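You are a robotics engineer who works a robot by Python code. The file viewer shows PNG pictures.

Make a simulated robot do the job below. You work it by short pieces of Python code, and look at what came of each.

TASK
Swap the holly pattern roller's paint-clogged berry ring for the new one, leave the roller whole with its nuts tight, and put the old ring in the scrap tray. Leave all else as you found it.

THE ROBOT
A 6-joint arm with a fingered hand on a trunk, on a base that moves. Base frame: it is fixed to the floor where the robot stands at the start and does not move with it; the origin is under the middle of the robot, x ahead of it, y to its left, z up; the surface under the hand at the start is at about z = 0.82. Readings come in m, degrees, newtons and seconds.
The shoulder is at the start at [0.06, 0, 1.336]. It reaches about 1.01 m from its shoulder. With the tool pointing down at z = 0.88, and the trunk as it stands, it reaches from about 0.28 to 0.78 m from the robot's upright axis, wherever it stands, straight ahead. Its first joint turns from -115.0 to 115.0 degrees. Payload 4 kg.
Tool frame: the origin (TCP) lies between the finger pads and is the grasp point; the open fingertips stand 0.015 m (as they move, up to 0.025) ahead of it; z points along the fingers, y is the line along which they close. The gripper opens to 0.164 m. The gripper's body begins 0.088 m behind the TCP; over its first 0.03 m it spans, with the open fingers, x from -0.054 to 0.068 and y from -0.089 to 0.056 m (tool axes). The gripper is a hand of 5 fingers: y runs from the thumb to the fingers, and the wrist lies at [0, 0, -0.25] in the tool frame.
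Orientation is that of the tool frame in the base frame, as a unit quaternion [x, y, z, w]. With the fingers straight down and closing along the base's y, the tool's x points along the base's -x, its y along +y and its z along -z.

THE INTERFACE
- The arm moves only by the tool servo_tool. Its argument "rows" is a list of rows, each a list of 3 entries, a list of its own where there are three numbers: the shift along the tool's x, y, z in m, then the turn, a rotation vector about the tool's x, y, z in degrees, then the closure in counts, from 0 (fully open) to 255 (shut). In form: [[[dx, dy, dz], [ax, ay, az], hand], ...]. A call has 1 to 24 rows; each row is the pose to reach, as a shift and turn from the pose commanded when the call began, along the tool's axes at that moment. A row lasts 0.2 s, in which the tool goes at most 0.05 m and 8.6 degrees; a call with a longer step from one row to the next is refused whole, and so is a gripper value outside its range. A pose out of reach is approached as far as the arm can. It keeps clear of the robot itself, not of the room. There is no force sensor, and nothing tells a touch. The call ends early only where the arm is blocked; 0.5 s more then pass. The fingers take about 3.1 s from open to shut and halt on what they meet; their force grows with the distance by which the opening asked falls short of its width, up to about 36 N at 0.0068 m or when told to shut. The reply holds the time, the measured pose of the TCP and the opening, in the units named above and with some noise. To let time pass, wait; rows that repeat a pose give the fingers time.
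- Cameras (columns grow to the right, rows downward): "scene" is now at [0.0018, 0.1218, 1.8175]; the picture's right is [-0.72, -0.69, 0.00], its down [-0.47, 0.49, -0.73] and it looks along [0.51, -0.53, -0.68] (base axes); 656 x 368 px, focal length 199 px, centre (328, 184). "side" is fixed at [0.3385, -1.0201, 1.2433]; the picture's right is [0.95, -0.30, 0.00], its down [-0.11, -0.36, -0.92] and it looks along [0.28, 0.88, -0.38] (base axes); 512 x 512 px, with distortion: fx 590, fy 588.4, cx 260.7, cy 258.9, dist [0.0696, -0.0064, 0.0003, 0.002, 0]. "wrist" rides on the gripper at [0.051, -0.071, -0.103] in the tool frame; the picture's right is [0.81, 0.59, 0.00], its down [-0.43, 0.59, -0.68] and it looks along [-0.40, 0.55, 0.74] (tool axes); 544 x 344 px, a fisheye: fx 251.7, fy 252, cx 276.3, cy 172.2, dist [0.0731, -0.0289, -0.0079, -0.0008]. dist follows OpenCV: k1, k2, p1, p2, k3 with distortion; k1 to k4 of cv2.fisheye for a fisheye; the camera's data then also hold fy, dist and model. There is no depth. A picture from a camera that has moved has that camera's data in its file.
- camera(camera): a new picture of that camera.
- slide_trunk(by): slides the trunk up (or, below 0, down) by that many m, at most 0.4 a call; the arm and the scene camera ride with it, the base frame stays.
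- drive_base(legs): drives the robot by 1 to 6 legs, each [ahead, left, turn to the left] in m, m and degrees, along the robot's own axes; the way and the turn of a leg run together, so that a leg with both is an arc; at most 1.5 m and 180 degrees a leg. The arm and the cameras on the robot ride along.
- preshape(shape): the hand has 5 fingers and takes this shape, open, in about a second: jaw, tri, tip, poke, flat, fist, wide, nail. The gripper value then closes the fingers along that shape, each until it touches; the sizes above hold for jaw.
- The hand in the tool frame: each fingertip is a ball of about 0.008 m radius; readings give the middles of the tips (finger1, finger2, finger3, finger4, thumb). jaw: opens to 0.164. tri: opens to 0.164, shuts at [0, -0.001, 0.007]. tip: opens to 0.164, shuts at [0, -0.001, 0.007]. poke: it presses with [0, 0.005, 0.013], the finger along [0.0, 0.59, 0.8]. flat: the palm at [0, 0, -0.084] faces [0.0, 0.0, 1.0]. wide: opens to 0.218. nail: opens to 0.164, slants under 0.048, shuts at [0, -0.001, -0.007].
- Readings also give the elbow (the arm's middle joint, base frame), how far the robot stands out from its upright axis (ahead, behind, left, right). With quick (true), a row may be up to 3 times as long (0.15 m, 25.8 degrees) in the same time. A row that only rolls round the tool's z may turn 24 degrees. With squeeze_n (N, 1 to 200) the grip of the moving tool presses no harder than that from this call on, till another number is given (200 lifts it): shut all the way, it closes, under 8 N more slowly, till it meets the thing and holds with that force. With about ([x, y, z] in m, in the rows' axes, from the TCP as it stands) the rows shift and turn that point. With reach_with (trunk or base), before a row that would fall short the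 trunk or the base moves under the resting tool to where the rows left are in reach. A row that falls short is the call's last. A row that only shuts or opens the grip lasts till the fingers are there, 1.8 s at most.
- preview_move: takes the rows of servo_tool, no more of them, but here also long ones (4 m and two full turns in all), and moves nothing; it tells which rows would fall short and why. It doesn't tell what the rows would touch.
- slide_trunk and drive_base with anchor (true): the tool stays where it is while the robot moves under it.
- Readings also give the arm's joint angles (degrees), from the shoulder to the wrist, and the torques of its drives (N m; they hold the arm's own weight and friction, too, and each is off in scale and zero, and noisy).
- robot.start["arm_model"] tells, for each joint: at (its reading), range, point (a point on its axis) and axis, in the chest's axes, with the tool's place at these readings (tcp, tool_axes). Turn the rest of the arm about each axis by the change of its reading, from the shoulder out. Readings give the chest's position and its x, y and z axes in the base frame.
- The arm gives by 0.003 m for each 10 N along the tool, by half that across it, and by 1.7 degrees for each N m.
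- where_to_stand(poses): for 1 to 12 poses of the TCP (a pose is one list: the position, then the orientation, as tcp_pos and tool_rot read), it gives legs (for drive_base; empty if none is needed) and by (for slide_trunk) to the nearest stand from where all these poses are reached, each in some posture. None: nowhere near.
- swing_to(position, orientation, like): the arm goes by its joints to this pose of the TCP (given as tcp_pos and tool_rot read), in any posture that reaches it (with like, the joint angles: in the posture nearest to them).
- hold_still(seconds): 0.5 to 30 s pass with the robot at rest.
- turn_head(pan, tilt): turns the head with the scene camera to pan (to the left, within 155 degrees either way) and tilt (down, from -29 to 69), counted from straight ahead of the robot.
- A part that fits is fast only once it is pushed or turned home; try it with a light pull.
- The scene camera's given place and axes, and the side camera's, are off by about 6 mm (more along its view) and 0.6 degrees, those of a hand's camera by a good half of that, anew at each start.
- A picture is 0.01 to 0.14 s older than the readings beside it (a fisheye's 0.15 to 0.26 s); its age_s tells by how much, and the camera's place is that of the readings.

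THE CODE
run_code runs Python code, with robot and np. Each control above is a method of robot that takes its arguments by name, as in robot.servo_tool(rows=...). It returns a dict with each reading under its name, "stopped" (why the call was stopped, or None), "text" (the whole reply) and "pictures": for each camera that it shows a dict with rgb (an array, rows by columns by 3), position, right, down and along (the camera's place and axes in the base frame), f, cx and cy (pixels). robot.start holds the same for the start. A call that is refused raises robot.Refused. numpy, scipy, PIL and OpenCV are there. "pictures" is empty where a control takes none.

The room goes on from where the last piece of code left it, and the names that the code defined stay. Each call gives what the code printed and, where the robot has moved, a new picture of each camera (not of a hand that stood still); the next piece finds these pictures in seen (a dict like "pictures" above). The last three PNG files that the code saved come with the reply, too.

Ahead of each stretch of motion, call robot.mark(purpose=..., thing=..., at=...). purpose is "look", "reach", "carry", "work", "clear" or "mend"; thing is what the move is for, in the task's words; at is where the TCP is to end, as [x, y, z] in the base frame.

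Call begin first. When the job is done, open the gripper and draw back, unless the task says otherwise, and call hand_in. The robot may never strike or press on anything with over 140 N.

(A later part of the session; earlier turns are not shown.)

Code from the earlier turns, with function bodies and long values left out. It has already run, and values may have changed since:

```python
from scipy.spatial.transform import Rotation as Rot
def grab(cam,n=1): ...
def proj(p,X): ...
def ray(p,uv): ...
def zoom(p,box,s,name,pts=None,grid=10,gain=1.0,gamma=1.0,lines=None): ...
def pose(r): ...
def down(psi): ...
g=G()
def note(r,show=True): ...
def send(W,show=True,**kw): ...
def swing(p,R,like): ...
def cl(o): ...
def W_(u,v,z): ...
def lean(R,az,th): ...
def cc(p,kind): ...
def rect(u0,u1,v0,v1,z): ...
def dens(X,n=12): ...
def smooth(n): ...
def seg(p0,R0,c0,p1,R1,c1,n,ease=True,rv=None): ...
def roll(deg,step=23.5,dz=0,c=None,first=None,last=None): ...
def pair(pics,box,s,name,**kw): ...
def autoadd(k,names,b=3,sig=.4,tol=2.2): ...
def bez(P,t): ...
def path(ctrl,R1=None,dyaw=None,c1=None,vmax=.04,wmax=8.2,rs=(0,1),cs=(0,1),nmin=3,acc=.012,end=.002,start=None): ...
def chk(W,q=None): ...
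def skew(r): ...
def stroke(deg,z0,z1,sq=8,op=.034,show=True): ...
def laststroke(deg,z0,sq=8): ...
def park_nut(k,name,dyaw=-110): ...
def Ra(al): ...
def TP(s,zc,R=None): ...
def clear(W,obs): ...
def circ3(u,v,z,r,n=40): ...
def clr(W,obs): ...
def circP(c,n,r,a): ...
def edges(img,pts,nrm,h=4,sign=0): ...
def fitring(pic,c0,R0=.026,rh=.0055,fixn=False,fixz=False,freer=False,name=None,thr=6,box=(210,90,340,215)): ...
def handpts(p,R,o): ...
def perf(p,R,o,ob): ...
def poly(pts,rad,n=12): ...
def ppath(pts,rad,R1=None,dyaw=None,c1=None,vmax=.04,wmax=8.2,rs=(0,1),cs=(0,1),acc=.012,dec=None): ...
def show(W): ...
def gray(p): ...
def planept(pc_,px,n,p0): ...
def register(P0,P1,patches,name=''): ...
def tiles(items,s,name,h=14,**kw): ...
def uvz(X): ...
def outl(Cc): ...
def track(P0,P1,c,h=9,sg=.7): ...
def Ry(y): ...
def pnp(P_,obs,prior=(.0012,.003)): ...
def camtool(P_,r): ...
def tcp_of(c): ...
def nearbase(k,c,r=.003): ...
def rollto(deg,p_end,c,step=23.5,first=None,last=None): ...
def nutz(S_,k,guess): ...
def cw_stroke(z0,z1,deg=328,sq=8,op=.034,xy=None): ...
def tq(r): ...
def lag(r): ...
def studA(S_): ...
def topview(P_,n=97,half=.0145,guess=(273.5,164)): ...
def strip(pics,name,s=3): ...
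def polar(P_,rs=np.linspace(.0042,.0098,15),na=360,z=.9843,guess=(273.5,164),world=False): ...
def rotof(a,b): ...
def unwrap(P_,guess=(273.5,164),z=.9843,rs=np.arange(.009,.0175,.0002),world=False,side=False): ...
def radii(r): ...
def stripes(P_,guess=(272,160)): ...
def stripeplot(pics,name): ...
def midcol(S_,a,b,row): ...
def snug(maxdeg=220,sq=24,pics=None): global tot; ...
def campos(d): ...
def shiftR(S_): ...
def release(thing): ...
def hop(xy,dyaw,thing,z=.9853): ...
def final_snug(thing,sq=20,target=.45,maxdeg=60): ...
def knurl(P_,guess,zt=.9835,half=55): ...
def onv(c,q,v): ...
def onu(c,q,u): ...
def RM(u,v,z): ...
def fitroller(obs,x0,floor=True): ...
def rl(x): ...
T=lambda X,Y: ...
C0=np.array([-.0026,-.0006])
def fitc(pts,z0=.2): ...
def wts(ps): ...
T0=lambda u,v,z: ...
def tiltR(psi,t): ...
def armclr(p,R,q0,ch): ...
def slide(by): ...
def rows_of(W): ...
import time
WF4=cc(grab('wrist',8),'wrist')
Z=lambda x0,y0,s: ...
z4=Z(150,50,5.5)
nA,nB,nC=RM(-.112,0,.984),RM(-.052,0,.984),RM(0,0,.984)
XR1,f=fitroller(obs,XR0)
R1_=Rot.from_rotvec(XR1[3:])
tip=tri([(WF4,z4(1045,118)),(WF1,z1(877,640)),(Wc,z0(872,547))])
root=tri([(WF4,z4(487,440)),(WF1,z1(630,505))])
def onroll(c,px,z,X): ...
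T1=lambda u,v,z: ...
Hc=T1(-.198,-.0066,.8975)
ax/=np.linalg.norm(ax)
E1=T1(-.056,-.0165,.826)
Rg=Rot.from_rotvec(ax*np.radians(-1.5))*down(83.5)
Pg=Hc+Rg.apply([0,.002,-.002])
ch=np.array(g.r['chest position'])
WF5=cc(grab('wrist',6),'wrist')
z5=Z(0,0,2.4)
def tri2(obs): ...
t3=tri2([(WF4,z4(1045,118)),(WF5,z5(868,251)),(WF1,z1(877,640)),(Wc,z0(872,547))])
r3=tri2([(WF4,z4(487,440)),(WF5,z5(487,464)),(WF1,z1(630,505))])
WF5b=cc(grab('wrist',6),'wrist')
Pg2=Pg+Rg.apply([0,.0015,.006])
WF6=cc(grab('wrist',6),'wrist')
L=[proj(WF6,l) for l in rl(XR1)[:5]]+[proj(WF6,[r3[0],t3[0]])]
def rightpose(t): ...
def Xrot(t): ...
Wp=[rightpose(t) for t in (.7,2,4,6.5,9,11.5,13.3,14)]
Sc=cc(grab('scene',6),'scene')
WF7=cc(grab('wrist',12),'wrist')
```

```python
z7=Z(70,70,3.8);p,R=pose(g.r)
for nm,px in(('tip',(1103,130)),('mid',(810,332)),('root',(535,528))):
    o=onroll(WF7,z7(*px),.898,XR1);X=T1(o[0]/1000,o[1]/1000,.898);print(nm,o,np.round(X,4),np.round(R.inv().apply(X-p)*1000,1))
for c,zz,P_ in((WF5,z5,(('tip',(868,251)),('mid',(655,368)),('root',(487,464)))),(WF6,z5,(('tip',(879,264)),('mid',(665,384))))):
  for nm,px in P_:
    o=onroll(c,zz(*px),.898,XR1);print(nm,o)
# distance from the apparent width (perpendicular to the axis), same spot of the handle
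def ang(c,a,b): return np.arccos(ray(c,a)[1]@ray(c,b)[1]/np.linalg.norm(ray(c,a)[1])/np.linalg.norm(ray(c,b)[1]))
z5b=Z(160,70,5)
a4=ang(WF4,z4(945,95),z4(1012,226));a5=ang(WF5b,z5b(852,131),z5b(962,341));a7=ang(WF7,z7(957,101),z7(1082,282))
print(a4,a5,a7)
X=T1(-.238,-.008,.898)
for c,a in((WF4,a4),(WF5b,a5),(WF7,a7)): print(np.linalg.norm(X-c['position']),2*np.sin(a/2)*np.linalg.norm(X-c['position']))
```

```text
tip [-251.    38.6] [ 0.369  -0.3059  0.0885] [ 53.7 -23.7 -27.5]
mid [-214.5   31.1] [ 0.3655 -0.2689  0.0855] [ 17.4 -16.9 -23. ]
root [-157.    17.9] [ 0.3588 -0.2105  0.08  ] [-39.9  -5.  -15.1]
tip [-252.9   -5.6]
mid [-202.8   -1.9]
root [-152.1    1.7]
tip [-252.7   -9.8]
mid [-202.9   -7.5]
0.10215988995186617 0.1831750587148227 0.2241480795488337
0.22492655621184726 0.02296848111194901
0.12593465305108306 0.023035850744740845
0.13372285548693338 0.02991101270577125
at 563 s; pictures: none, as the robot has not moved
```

```python
def bywidth(c,a,b,D=.023):
    o,d1=ray(c,a);_,d2=ray(c,b);d1=d1/np.linalg.norm(d1);d2=d2/np.linalg.norm(d2);m=d1+d2;m/=np.linalg.norm(m)
    return o+m*(D/2)/np.sin(np.arccos(d1@d2)/2)
def inroll(X,x):
    P=Rot.from_rotvec(x[3:]).inv().apply(X-x[:3]);return np.round(np.array([P[0],-P[1],P[2]+.826])*1000,1)
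for c,a,b in((WF4,z4(945,95),z4(1012,226)),(WF5b,z5b(852,131),z5b(962,341)),(WF7,z7(957,101),z7(1082,282))):
    X=bywidth(c,a,b);print(np.round(X,4),inroll(X,XR1),np.round(R.inv().apply(X-p)*1000,1))
# handle line: from the hinge at post A through that point
A1=T1(-.112,0,.898);hd=(X-A1)/np.linalg.norm(X-A1);print(hd,np.degrees(np.arctan2(hd[1],hd[0])))
Hc=A1+hd*.086;print(Hc,np.round(R.inv().apply(Hc-p)*1000,1))
zoom(WF7,(70,70,390,330),3.8,'a.png',gain=2.2,lines=[proj(WF7,[A1+hd*s for s in np.linspace(.03,.14,8)])])
```

```text
[ 0.3277 -0.2903  0.0672] [-239.3   -9.   898.7] [42.9 13.4  2.5]
[ 0.3295 -0.2926  0.0664] [-241.4   -7.6  897.1] [44.9 11.3  2.9]
[ 0.3591 -0.2942  0.0792] [-240.3   24.6  894.6] [ 43.2 -14.9 -16. ]
[ 0.0936 -0.9942  0.0538] -84.62088491994072
[ 0.355  -0.2498  0.0768] [ -0.5  -6.3 -11.9]
at 563 s; pictures: a.png
```

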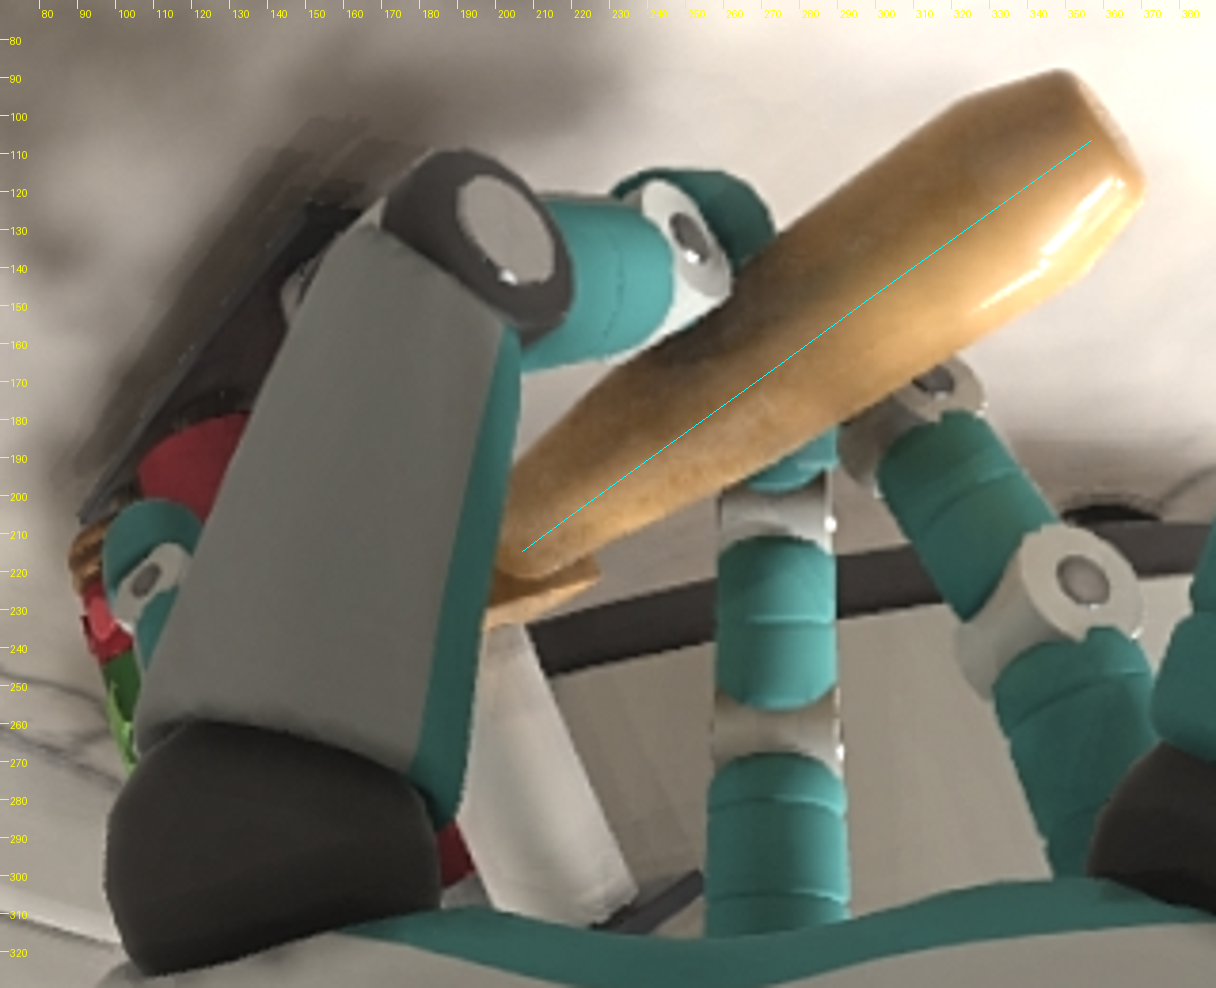

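```python
def prev(W):
    try: return robot.preview_move(rows=rows_of(W))['text']
    except robot.Refused as e: return 'refused '+str(e)
print('edge',T1(-.115,-.0165,.966),'nut',T1(-.112,-.013,.984),'end',T1(-.131,-.0165,.966))
def f3pose(X,R,o): 
    rr=o/2+.008;return X-R.apply([-.588*rr,.809*rr,.007])
def baseclr(P):
    r=np.linalg.norm(P[:,:2]-C0,axis=1);rb=np.interp(P[:,2],[0,.17,.255,.256],[.306,.306,.266,0]);return (r-rb).min()
for psi,t,o in((83.5,0,.16),(83.5,10,.16),(95,10,.16),(83.5,10,.12),(100,5,.14)):
    R=Rot.from_rotvec(ax*np.radians(t))*down(psi);X=np.array([.283,-.168,.12]);P=f3pose(X,R,o)
    print(psi,t,o,np.round(P,3),np.round(armclr(P,R,np.array(g.r['joint angles']),ch)[0]))
    print('  ',prev([(g.p+[.01,0,.06],R,cl(o)),(P+[0,0,.04],R,cl(o)),(P,R,cl(o))]).replace('\n',' | '))
```

```text
edge [ 0.3005 -0.1639  0.1246] nut [ 0.2955 -0.1606  0.1422] end [ 0.2992 -0.1798  0.1245]
83.5 0 0.16 [ 0.348 -0.227  0.127] [ 38.  33.   0. 132.  -0.  15. 148.]
   every row is in reach | fingertips at the last pose, as now bent (base frame): [[0.371, -0.337, 0.133], [0.347, -0.231, 0.123], [0.345, -0.222, 0.123], [0.395, -0.125, 0.133], [0.359, -0.228, 0.123]]
83.5 10 0.16 [ 0.348 -0.227  0.115] [ 35.  38.   0. 125. -11.  26. 162.]
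   every row is in reach | fingertips at the last pose, as now bent (base frame): [[0.372, -0.337, 0.115], [0.346, -0.231, 0.111], [0.344, -0.222, 0.111], [0.396, -0.125, 0.114], [0.358, -0.228, 0.109]]
95 10 0.16 [ 0.358 -0.213  0.113] [ 33.  38.   0. 125. -10.  26. 152.]
   every row is in reach | fingertips at the last pose, as now bent (base frame): [[0.403, -0.317, 0.11], [0.357, -0.217, 0.109], [0.354, -0.208, 0.11], [0.385, -0.103, 0.116], [0.369, -0.212, 0.107]]
83.5 10 0.12 [ 0.334 -0.214  0.118] [ 35.  36.   0. 128. -12.  25. 163.]
   every row is in reach | fingertips at the last pose, as now bent (base frame): [[0.357, -0.324, 0.118], [0.332, -0.218, 0.114], [0.33, -0.208, 0.114], [0.381, -0.111, 0.117], [0.344, -0.215, 0.112]]
100 5 0.14 [ 0.353 -0.202  0.121] [ 33.  35.   0. 130.  -7.  20. 144.]
   every row is in reach | fingertips at the last pose, as now bent (base frame): [[0.407, -0.301, 0.121], [0.353, -0.206, 0.117], [0.349, -0.198, 0.117], [0.37, -0.091, 0.126], [0.364, -0.2, 0.116]]
at 563 s; pictures: scene, wrist, side
```

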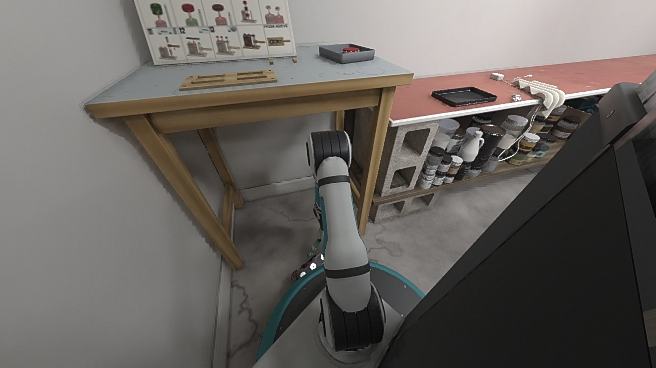

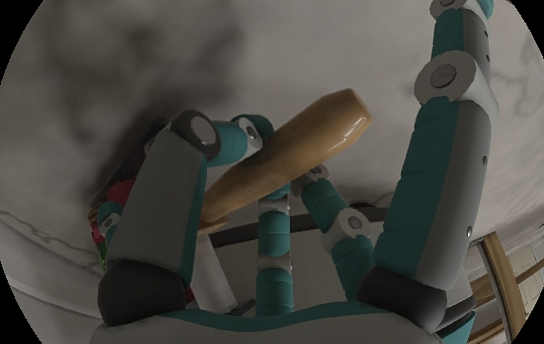

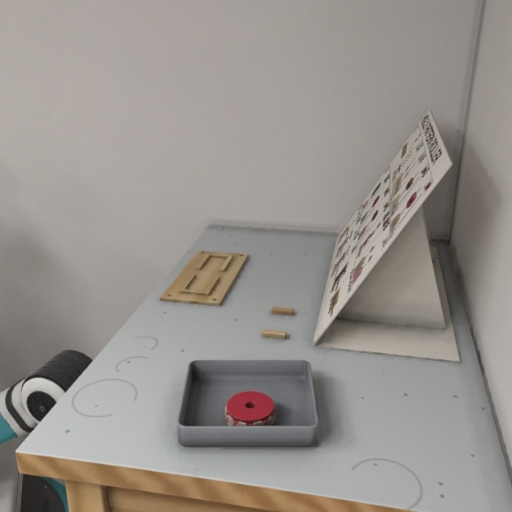

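```python
Rp=Rot.from_rotvec(ax*np.radians(5))*down(100);op=.14
X3=np.array([.281,-.167,.119]);Pp=f3pose(X3,Rp,op)
robot.mark(purpose="mend",thing="holly pattern roller's handle, back in line",at=[float(v) for v in g.p+[-.017,0,-.005]])
p0=g.p.copy();send([(p0+np.array([-.017,0,-.005])*f,g.R,255) for f in(.25,.65,1.)],show=False,squeeze_n=15)
robot.mark(purpose="mend",thing="holly pattern roller's top plate",at=[float(v) for v in Pp])
send([(g.p,g.R,cl(.055))],show=False)
Wp=ppath([g.p+[.014,0,.05],Pp+[.004,-.012,.055],Pp+[0,0,.047]],.03,R1=Rp,c1=cl(op),vmax=.025,rs=(.3,.9),cs=(.25,.95))
chk(Wp);send(Wp);time.sleep(.4)
WF8=cc(grab('wrist',8),'wrist');Sc=cc(grab('scene',6),'scene')
zoom(WF8,(0,0,544,344),2.4,'b.png',gain=2,grid=50,lines=[proj(WF8,l) for l in rl(XR1)])
zoom(Sc,(275,220,345,290),14,'c.png',gain=1.5,lines=[proj(Sc,l) for l in rl(XR1)])
```

```text
rows 12 q min [ 33.  27.   0. 120. -16.  25. 141.] max [ 38.  46.   0. 132.  -5.  29. 164.] end [ 33.  27.   0. 132.  -5.  26. 142.]
t 568.9 stop None tcp [ 0.3522 -0.2004  0.1662] err mm [ 0.8  0.8 -0.4] rot err [ 0.1  0.3 -0.1] yaw 100.0 open 0.1235
  q [32.8, 26.6, 0.0, 132.5, -5.3, 25.7, 142.1] tq [1.04, -14.01, 1.56, -6.51, 0.33, 0.12, -0.36] chest z 0.4806
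  tips [[113.4, -37.0, -11.1], [42.3, 58.2, 7.6], [-42.2, 57.6, 7.3], [-113.6, -37.2, -10.8], [-0.1, -70.7, 7.5]]
at 569 s; pictures: scene, wrist, side, b.png, c.png
```

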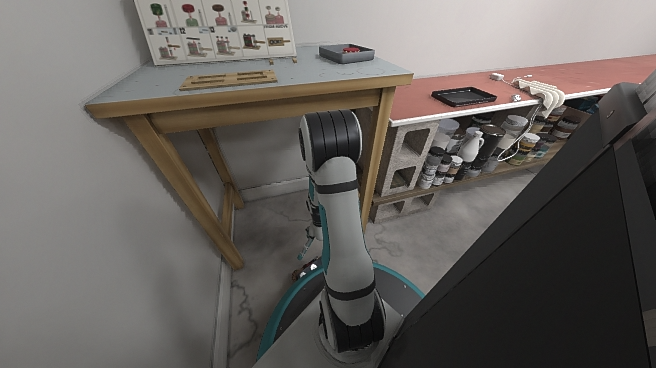

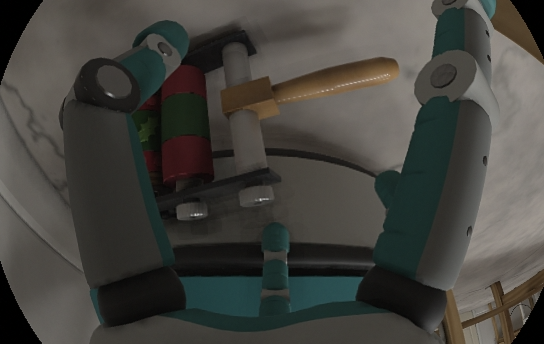

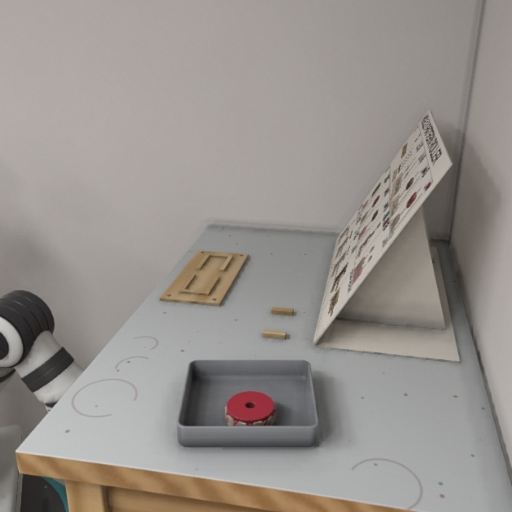

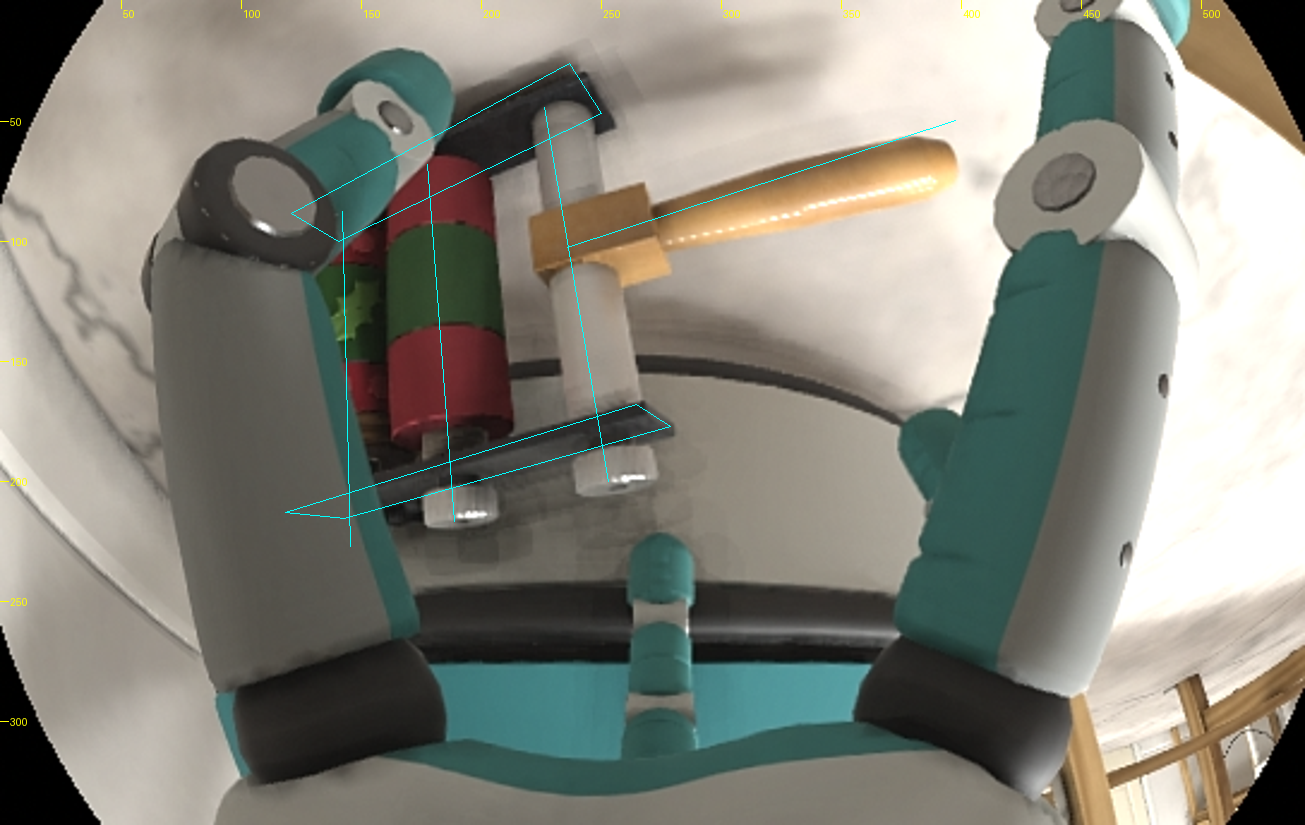

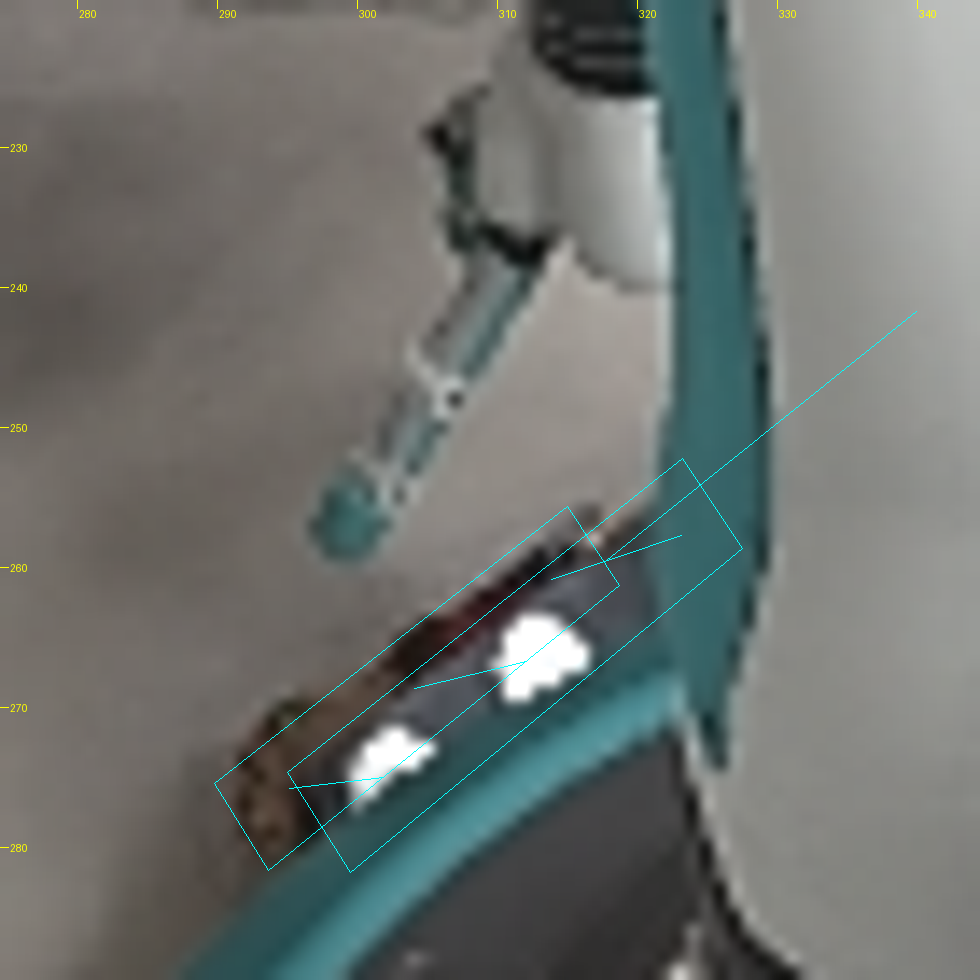

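```python
WF8=cc(grab('wrist',12),'wrist')
zoom(WF8,(140,15,320,255),4.5,'a.png',gain=2.6)
```

```text
at 569 s; pictures: a.png
```

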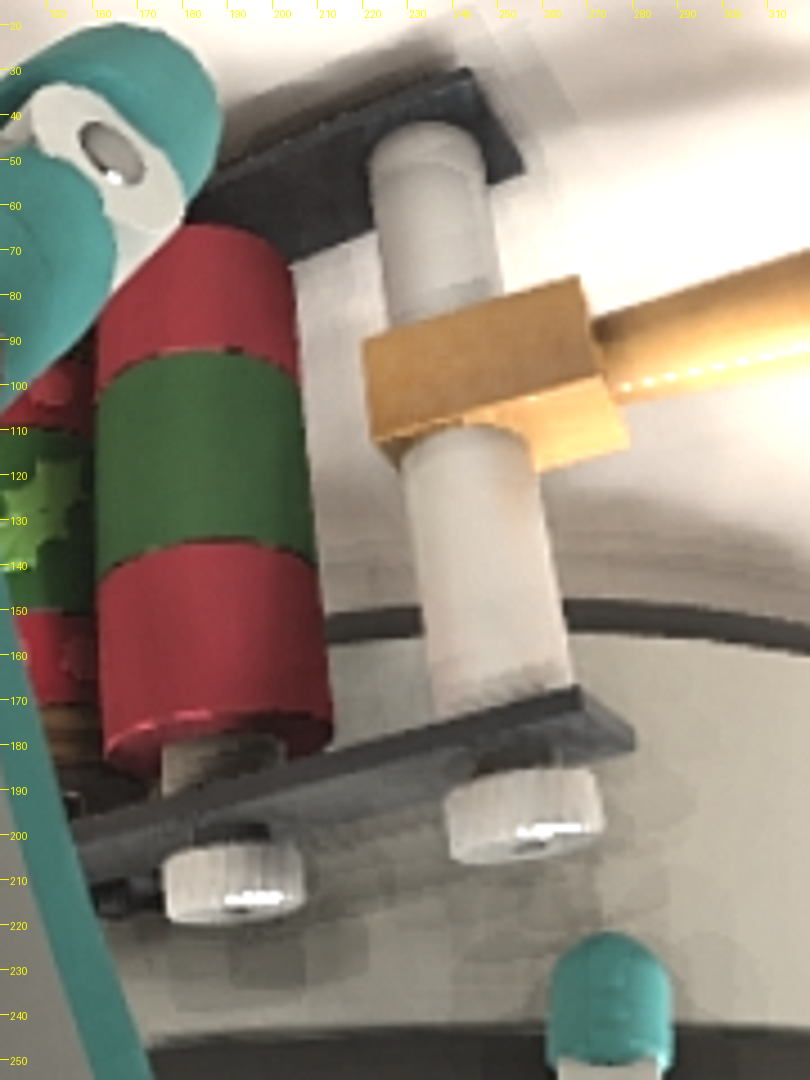

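```python
z8=Z(140,15,4.5);zs=Z(275,220,14)
o8=[(nA,z8(528,846)),(nB,z8(238,910)),(RM(-.131,.0165,.968),z8(581,705)),(RM(-.131,-.0165,.968),z8(635,751)),(RM(-.131,.0165,.830),z8(472,80)),(RM(-.131,-.0165,.830),z8(526,172)),(RM(-.131,.0165,.964),z8(578,686))]
# far end from the scene camera, as shifts against the first scene view
XR2,f=fitroller([(WF8,o8),(Sc,[(nC,proj(Sc,T1(0,0,.984))[0]+[.2,0])])],XR1);print(XR2,np.round(f,1))
R2_=Rot.from_rotvec(XR2[3:]);print(R2_.as_matrix().T.round(3));T2=lambda u,v,z:R2_.apply(RM(u,v,z))+XR2[:3]
print('edge',T2(-.115,-.0165,.966),'nut',T2(-.112,-.013,.984),'end',T2(-.131,-.0165,.966),'floor',T2(-.131,-.0165,.826),T2(.019,-.0165,.826))
print('finger3 now',g.p+g.R.apply([-.588*.078,.809*.078,.007]),proj(WF8,g.p+g.R.apply([-.588*.078,.809*.078,.007])),z8(609,985))
zoom(WF8,(140,15,320,255),4.5,'a.png',gain=2.6,lines=[proj(WF8,l) for l in rl(XR2)])
```

```text
[ 0.3871 -0.0587  0.0069 -0.3932 -0.3476  1.4273] [-0.6 -0.  -0.8  0.2  0.5  0.8  0.8 -0.7 -0.2 -0.1 -0.   0.3  0.2 -0.3  0.2  0.6 -0.4]
[[ 0.114  0.994 -0.002]
 [-0.881  0.1   -0.462]
 [-0.459  0.054  0.887]]
edge [ 0.2952 -0.1637  0.1236] nut [ 0.2904 -0.1601  0.1412] end [ 0.2934 -0.1796  0.1237] floor [ 0.3576 -0.1872 -0.0005] [ 0.3747 -0.0382 -0.0008]
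finger3 now [ 0.281 -0.167  0.166] [[275.5087 233.9062]] [274.8333 233.3889]
at 569 s; pictures: a.png
```

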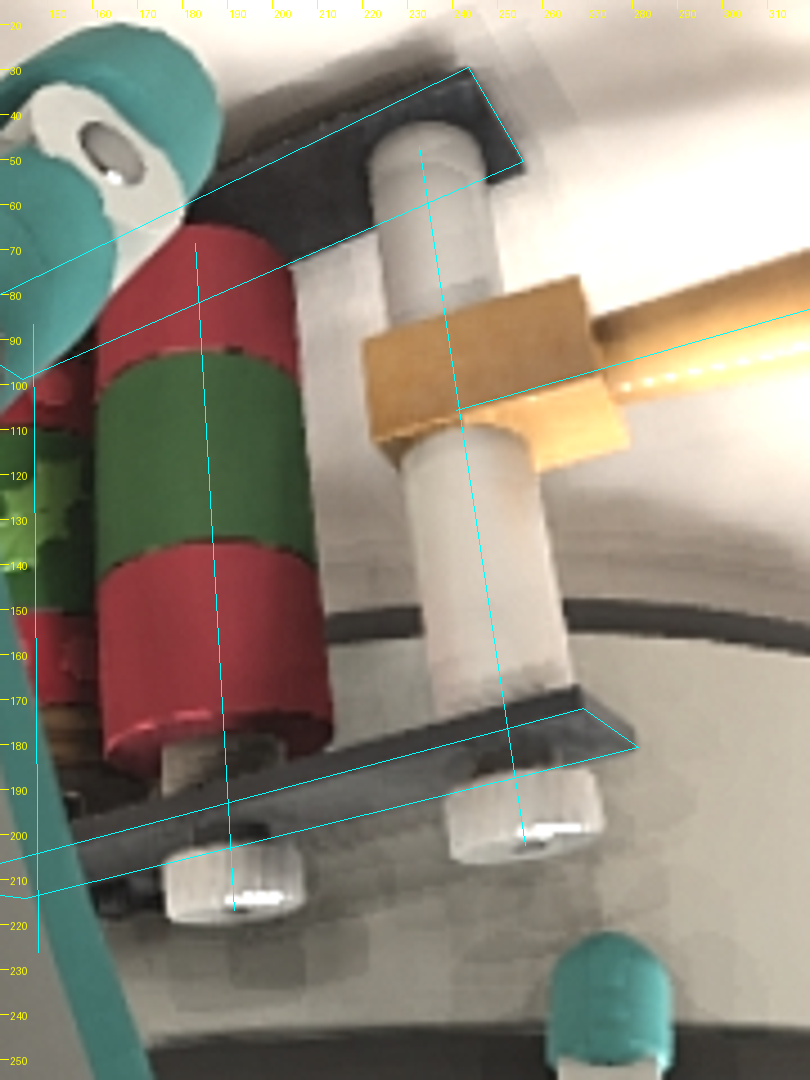

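```python
ax=R2_.apply([1,0,0]);ax[2]=0;ax/=np.linalg.norm(ax);E2=T2(-.056,-.0165,.826);E2[2]=0
X0=np.array([.281,-.163,.124])
F=lambda X:(f3pose(np.array(X),Rp,op),Rp,cl(op))
arc=lambda t:E2+Rot.from_rotvec(ax*np.radians(t)).apply(X0-E2)
Wd=[F([.2785,-.165,.160]),F([.2775,-.1635,.148]),F([.2775,-.163,.134]),F([.278,-.163,.125])]
robot.mark(purpose="mend",thing="holly pattern roller, to stand it upright",at=[float(v) for v in F(arc(22))[0]])
r=send(Wd);print(r['text'] if np.linalg.norm(pose(r)[0]-g.p)>.003 else '')
if not r['stopped'] and np.linalg.norm(pose(r)[0]-g.p)<.003:
    send([F(arc(t)) for t in(0,2,4.5,7,9.5,12,14,15.5,17,18.5,20,21,22)])
    time.sleep(1.5)
WF9=cc(grab('wrist',8),'wrist');Sc9=cc(grab('scene',6),'scene')
Rr=Rot.from_rotvec(ax*np.radians(27.5));XU=np.r_[E2+Rr.apply(XR2[:3]-E2),(Rr*R2_).as_rotvec()]
zoom(WF9,(0,0,544,344),2.4,'b.png',gain=2,grid=50,lines=[proj(WF9,l) for l in rl(XU)])
zoom(Sc9,(270,215,340,285),14,'c.png',gain=1.5,lines=[proj(Sc9,l) for l in rl(XU)])
```

```text
t 570.0 stop None tcp [ 0.3505 -0.1988  0.1597] err mm [ 2.1 -1.6 34.1] rot err [ 0.2  0.2 -0.2] yaw 99.9 open 0.1392
  q [32.8, 27.5, 0.0, 132.7, -5.5, 24.5, 142.3] tq [0.11, -14.21, 1.23, -6.76, 0.12, 0.09, -0.37] chest z 0.4806
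  tips [[113.4, -37.0, -11.1], [45.7, 63.2, 6.3], [-46.3, 63.3, 6.6], [-113.6, -37.2, -10.8], [-0.4, -77.8, 7.2]]
time_s: 570.0
tcp_pos: [0.3505, -0.1988, 0.1597]
tool_rot: [0.764, -0.643, -0.038, 0.025]
opening: 0.1392
shape: tri
fingertips: [[0.1134, -0.037, -0.0111], [0.0457, 0.0632, 0.0063], [-0.0463, 0.0633, 0.0066], [-0.1136, -0.0372, -0.0108], [-0.0004, -0.0778, 0.0072]]
joint angles: [32.8, 27.5, 0.0, 132.7, -5.5, 24.5, 142.3]
joint torques: [0.11, -14.21, 1.23, -6.76, 0.12, 0.09, -0.37]
elbow: [0.2243, -0.1021, 0.7727]
out of reach, approached as far as the arm can: row 2 (row 2: the arm would meet the robot's body; short by 0.01 m and 0.0 degrees)
joints allow a turn about the tool's z of: [30.0, -20.0]
trunk travel left (down, up): [-0.009, 0.981]
robot x, y, heading: [-0.0026, -0.0006, -0.2]
stands out: [0.464, 0.343, 0.308, 0.318]
chest position: [0.0005, 0.0005, 0.4806]
chest axes: [[1.0, 0.0, -0.0009], [0.0, 1.0, 0.0], [0.0009, 0.0, 1.0]]
head pan, tilt: [-46.1, 42.9]
at 570 s; pictures: scene, wrist, side, b.png, c.png
```

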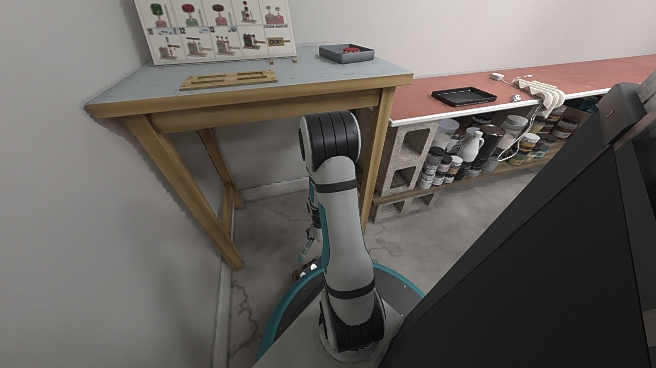

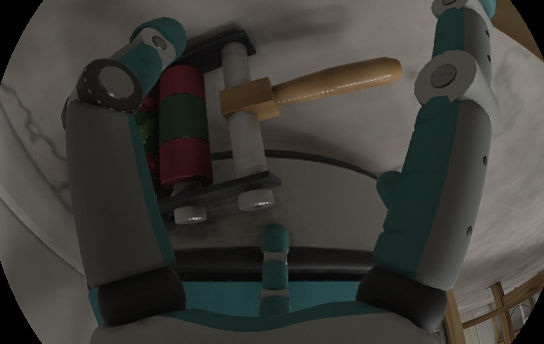

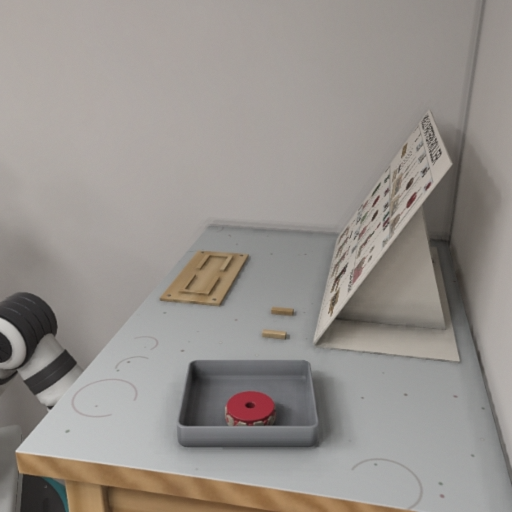

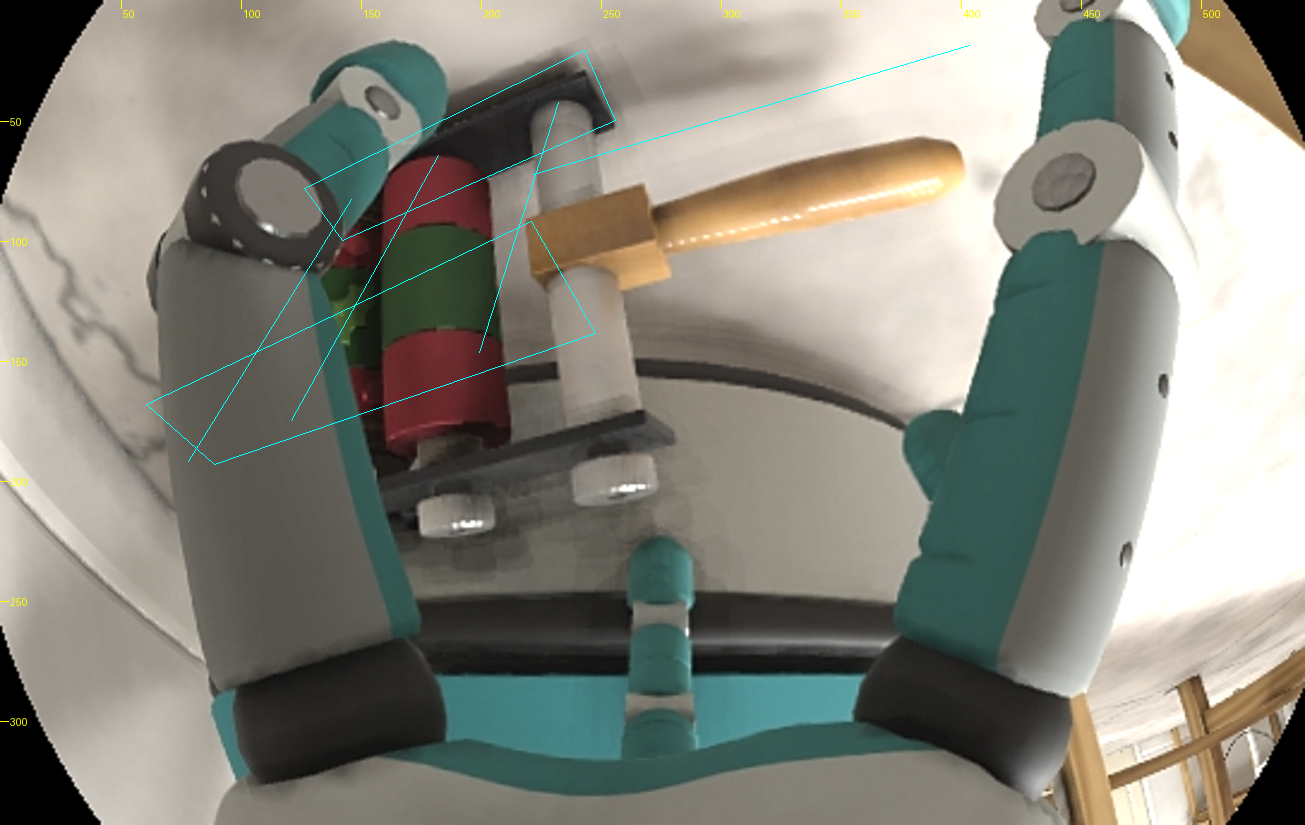

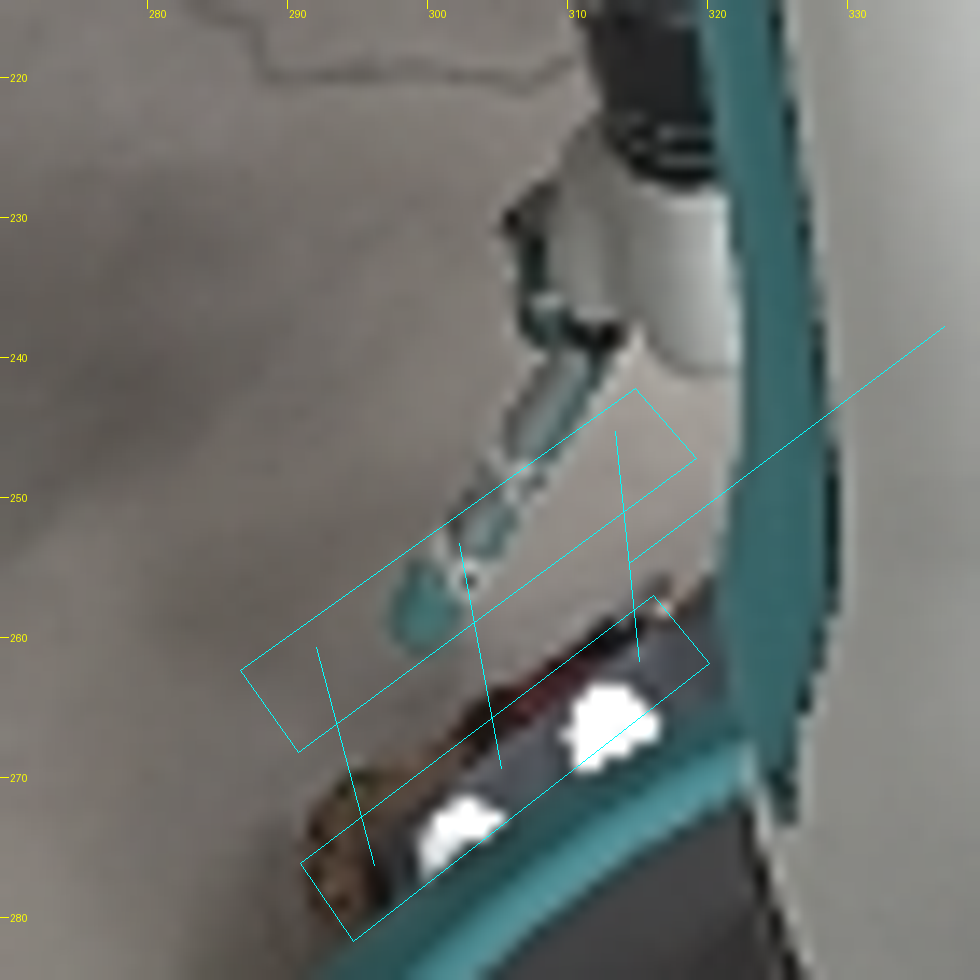

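```python
g.p=pose(g.r)[0].copy()
def ok(X,R=None,o=None):
    R=Rp if R is None else R
    t=prev([(f3pose(np.array(X),R,op),R,cl(op))]);return t.startswith('every'),t
for z in(.135,.122,.11):
  for y in(-.163,-.172,-.178,-.19):
    x=None
    for xx in np.arange(.27,.31,.002):
        if ok([xx,y,z])[0]: x=xx;break
    print(z,y,None if x is None else (round(x,3),round(np.hypot(x-C0[0],y-C0[1]),4)))
```

```text
0.135 -0.163 (np.float64(0.282), np.float64(0.3277))
0.135 -0.172 (np.float64(0.276), np.float64(0.3271))
0.135 -0.178 (np.float64(0.274), np.float64(0.3286))
0.135 -0.19 (np.float64(0.27), np.float64(0.3319))
0.122 -0.163 (np.float64(0.282), np.float64(0.3277))
0.122 -0.172 (np.float64(0.276), np.float64(0.3271))
0.122 -0.178 (np.float64(0.274), np.float64(0.3286))
0.122 -0.19 (np.float64(0.27), np.float64(0.3319))
0.11 -0.163 (np.float64(0.282), np.float64(0.3277))
0.11 -0.172 (np.float64(0.278), np.float64(0.3288))
0.11 -0.178 (np.float64(0.274), np.float64(0.3286))
0.11 -0.19 (np.float64(0.27), np.float64(0.3319))
at 570 s; pictures: scene, wrist, side
```

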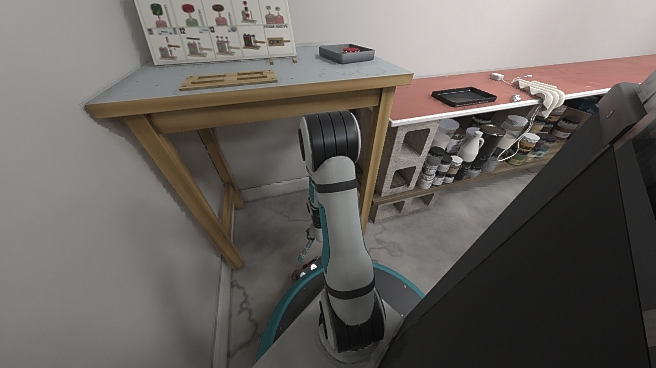

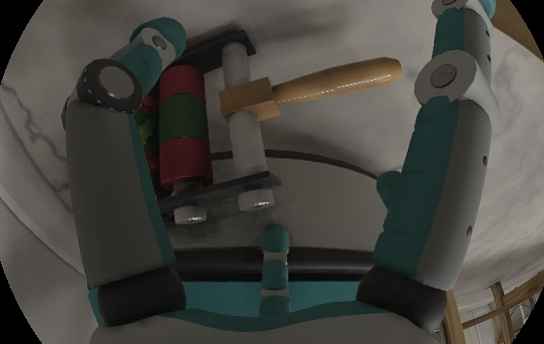

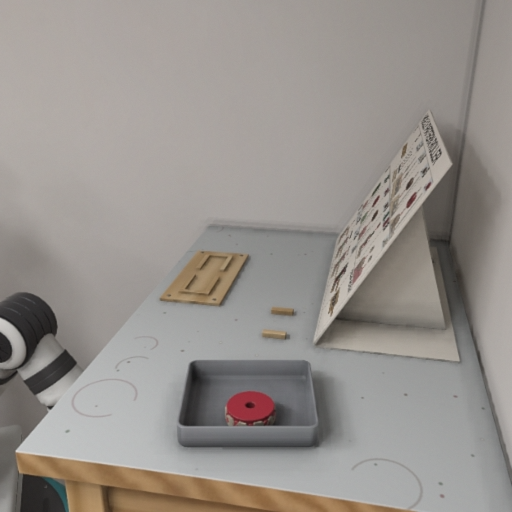

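```python
X0=np.array([.283,-.1655,.124])
Wd=[F([.2785,-.171,.152]),F([.278,-.172,.138]),F([.279,-.170,.126])]+[F(arc(t)) for t in(0,2,4.5,7,9.5,12,14,15.5,17,18.5,20,21,22)]
t=prev(Wd);print(t)
if t.startswith('every'):
    r=send(Wd);print(r['text'] if np.linalg.norm(pose(r)[0]-g.p)>.003 else '')
    time.sleep(1.5)
WF9=cc(grab('wrist',8),'wrist');Sc9=cc(grab('scene',6),'scene')
zoom(WF9,(0,0,544,344),2.4,'b.png',gain=2,grid=50,lines=[proj(WF9,l) for l in rl(XU)])
zoom(Sc9,(270,215,340,285),14,'c.png',gain=1.5,lines=[proj(Sc9,l) for l in rl(XU)])
```

```text
every row is in reach
fingertips at the last pose, as now bent (base frame): [[0.46, -0.31, 0.149], [0.349, -0.261, 0.142], [0.333, -0.171, 0.143], [0.421, -0.088, 0.154], [0.48, -0.192, 0.13]]
t 573.6 stop None tcp [ 0.4025 -0.2052  0.1426] err mm [-2.6  0.4 -1.7] rot err [ 0.2  0.2 -0.2] yaw 99.9 open 0.1394
  q [29.6, 34.2, 0.0, 123.4, -4.4, 27.3, 144.4] tq [0.3, -17.39, 1.63, -7.5, 0.29, 0.14, -0.22] chest z 0.4806
  tips [[113.4, -37.0, -11.1], [45.7, 63.2, 6.3], [-46.9, 63.3, 6.3], [-113.6, -37.2, -10.8], [-0.6, -79.1, 7.2]]
time_s: 573.6
tcp_pos: [0.4025, -0.2052, 0.1426]
tool_rot: [0.764, -0.643, -0.038, 0.025]
opening: 0.1394
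shape: tri
fingertips: [[0.1134, -0.037, -0.0111], [0.0457, 0.0632, 0.0063], [-0.0469, 0.0633, 0.0063], [-0.1136, -0.0372, -0.0108], [-0.0006, -0.0791, 0.0072]]
joint angles: [29.6, 34.2, 0.0, 123.4, -4.4, 27.3, 144.4]
joint torques: [0.3, -17.39, 1.63, -7.5, 0.29, 0.14, -0.22]
elbow: [0.2594, -0.1178, 0.7522]
joints allow a turn about the tool's z of: [20.0, -310.0]
trunk travel left (down, up): [-0.009, 0.981]
robot x, y, heading: [-0.0026, -0.0006, -0.2]
stands out: [0.518, 0.343, 0.308, 0.324]
chest position: [0.0007, 0.0005, 0.4806]
chest axes: [[1.0, 0.0, -0.0012], [0.0, 1.0, 0.0001], [0.0012, -0.0001, 1.0]]
head pan, tilt: [-46.1, 42.9]
at 575 s; pictures: scene, wrist, side, b.png, c.png
```

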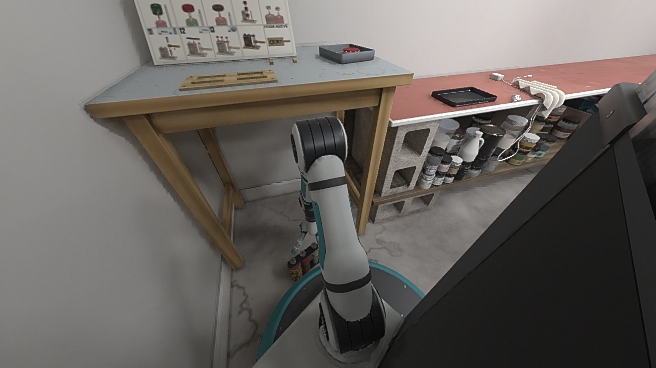

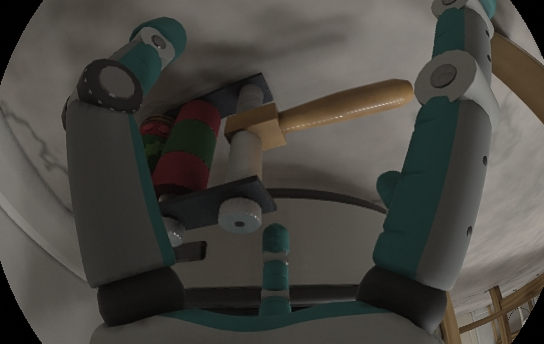

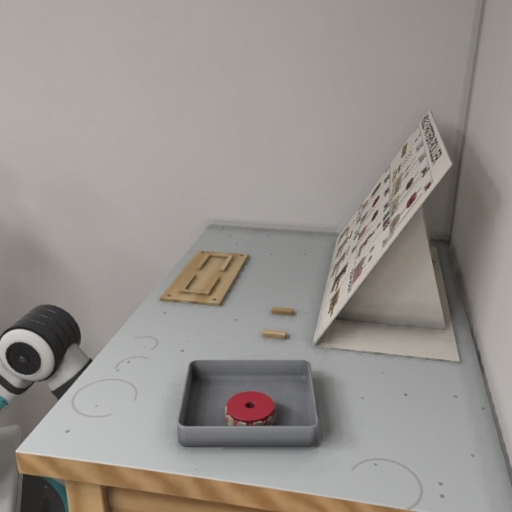

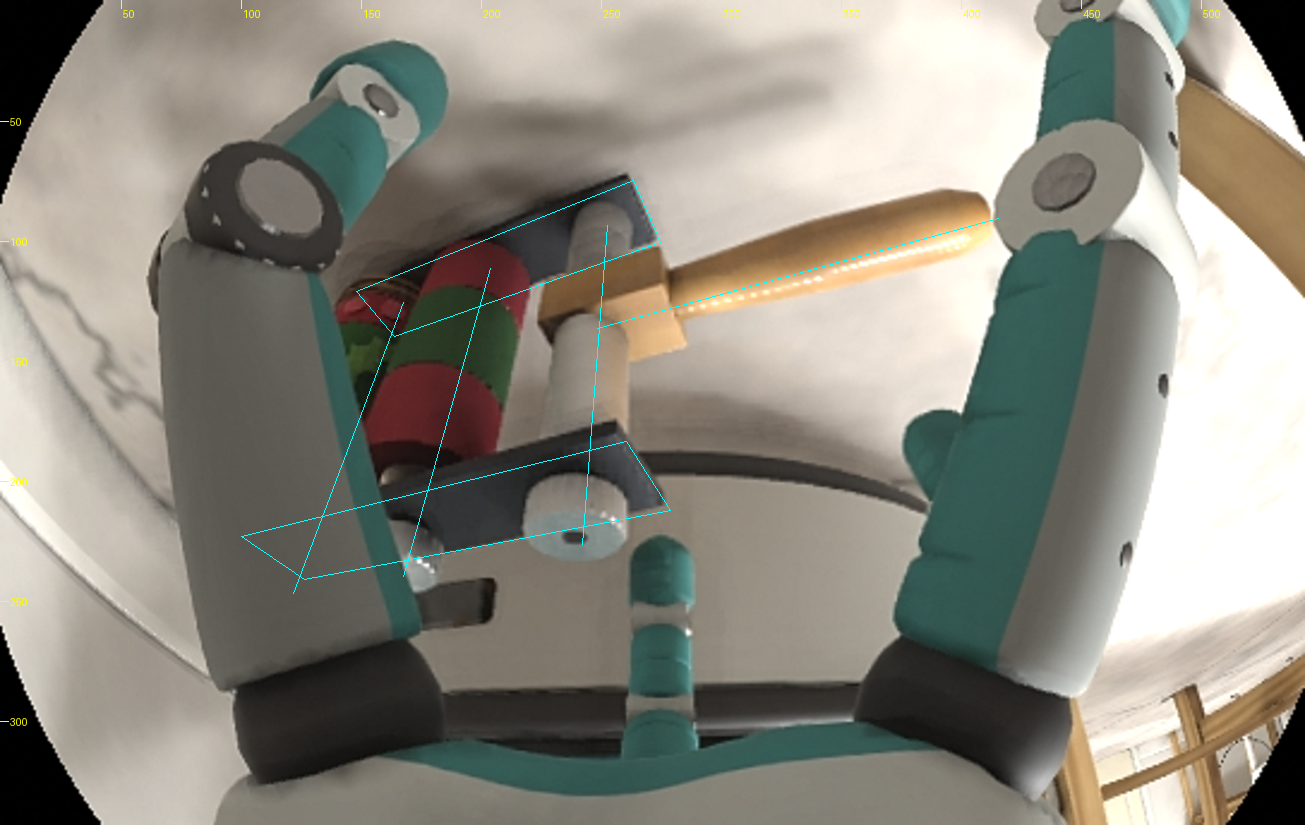

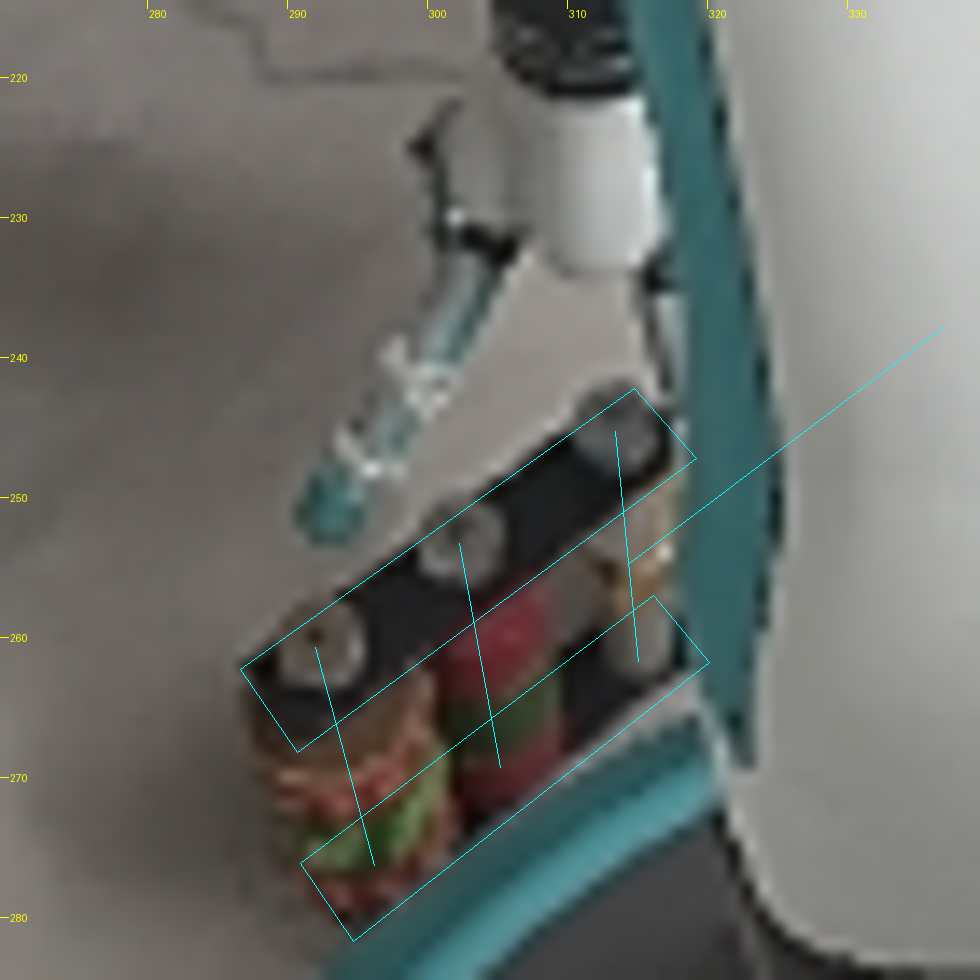

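```python
WF9=cc(grab('wrist',12),'wrist')
zoom(WF9,(140,60,320,260),5,'a.png',gain=2.6)
```

```text
at 575 s; pictures: a.png
```

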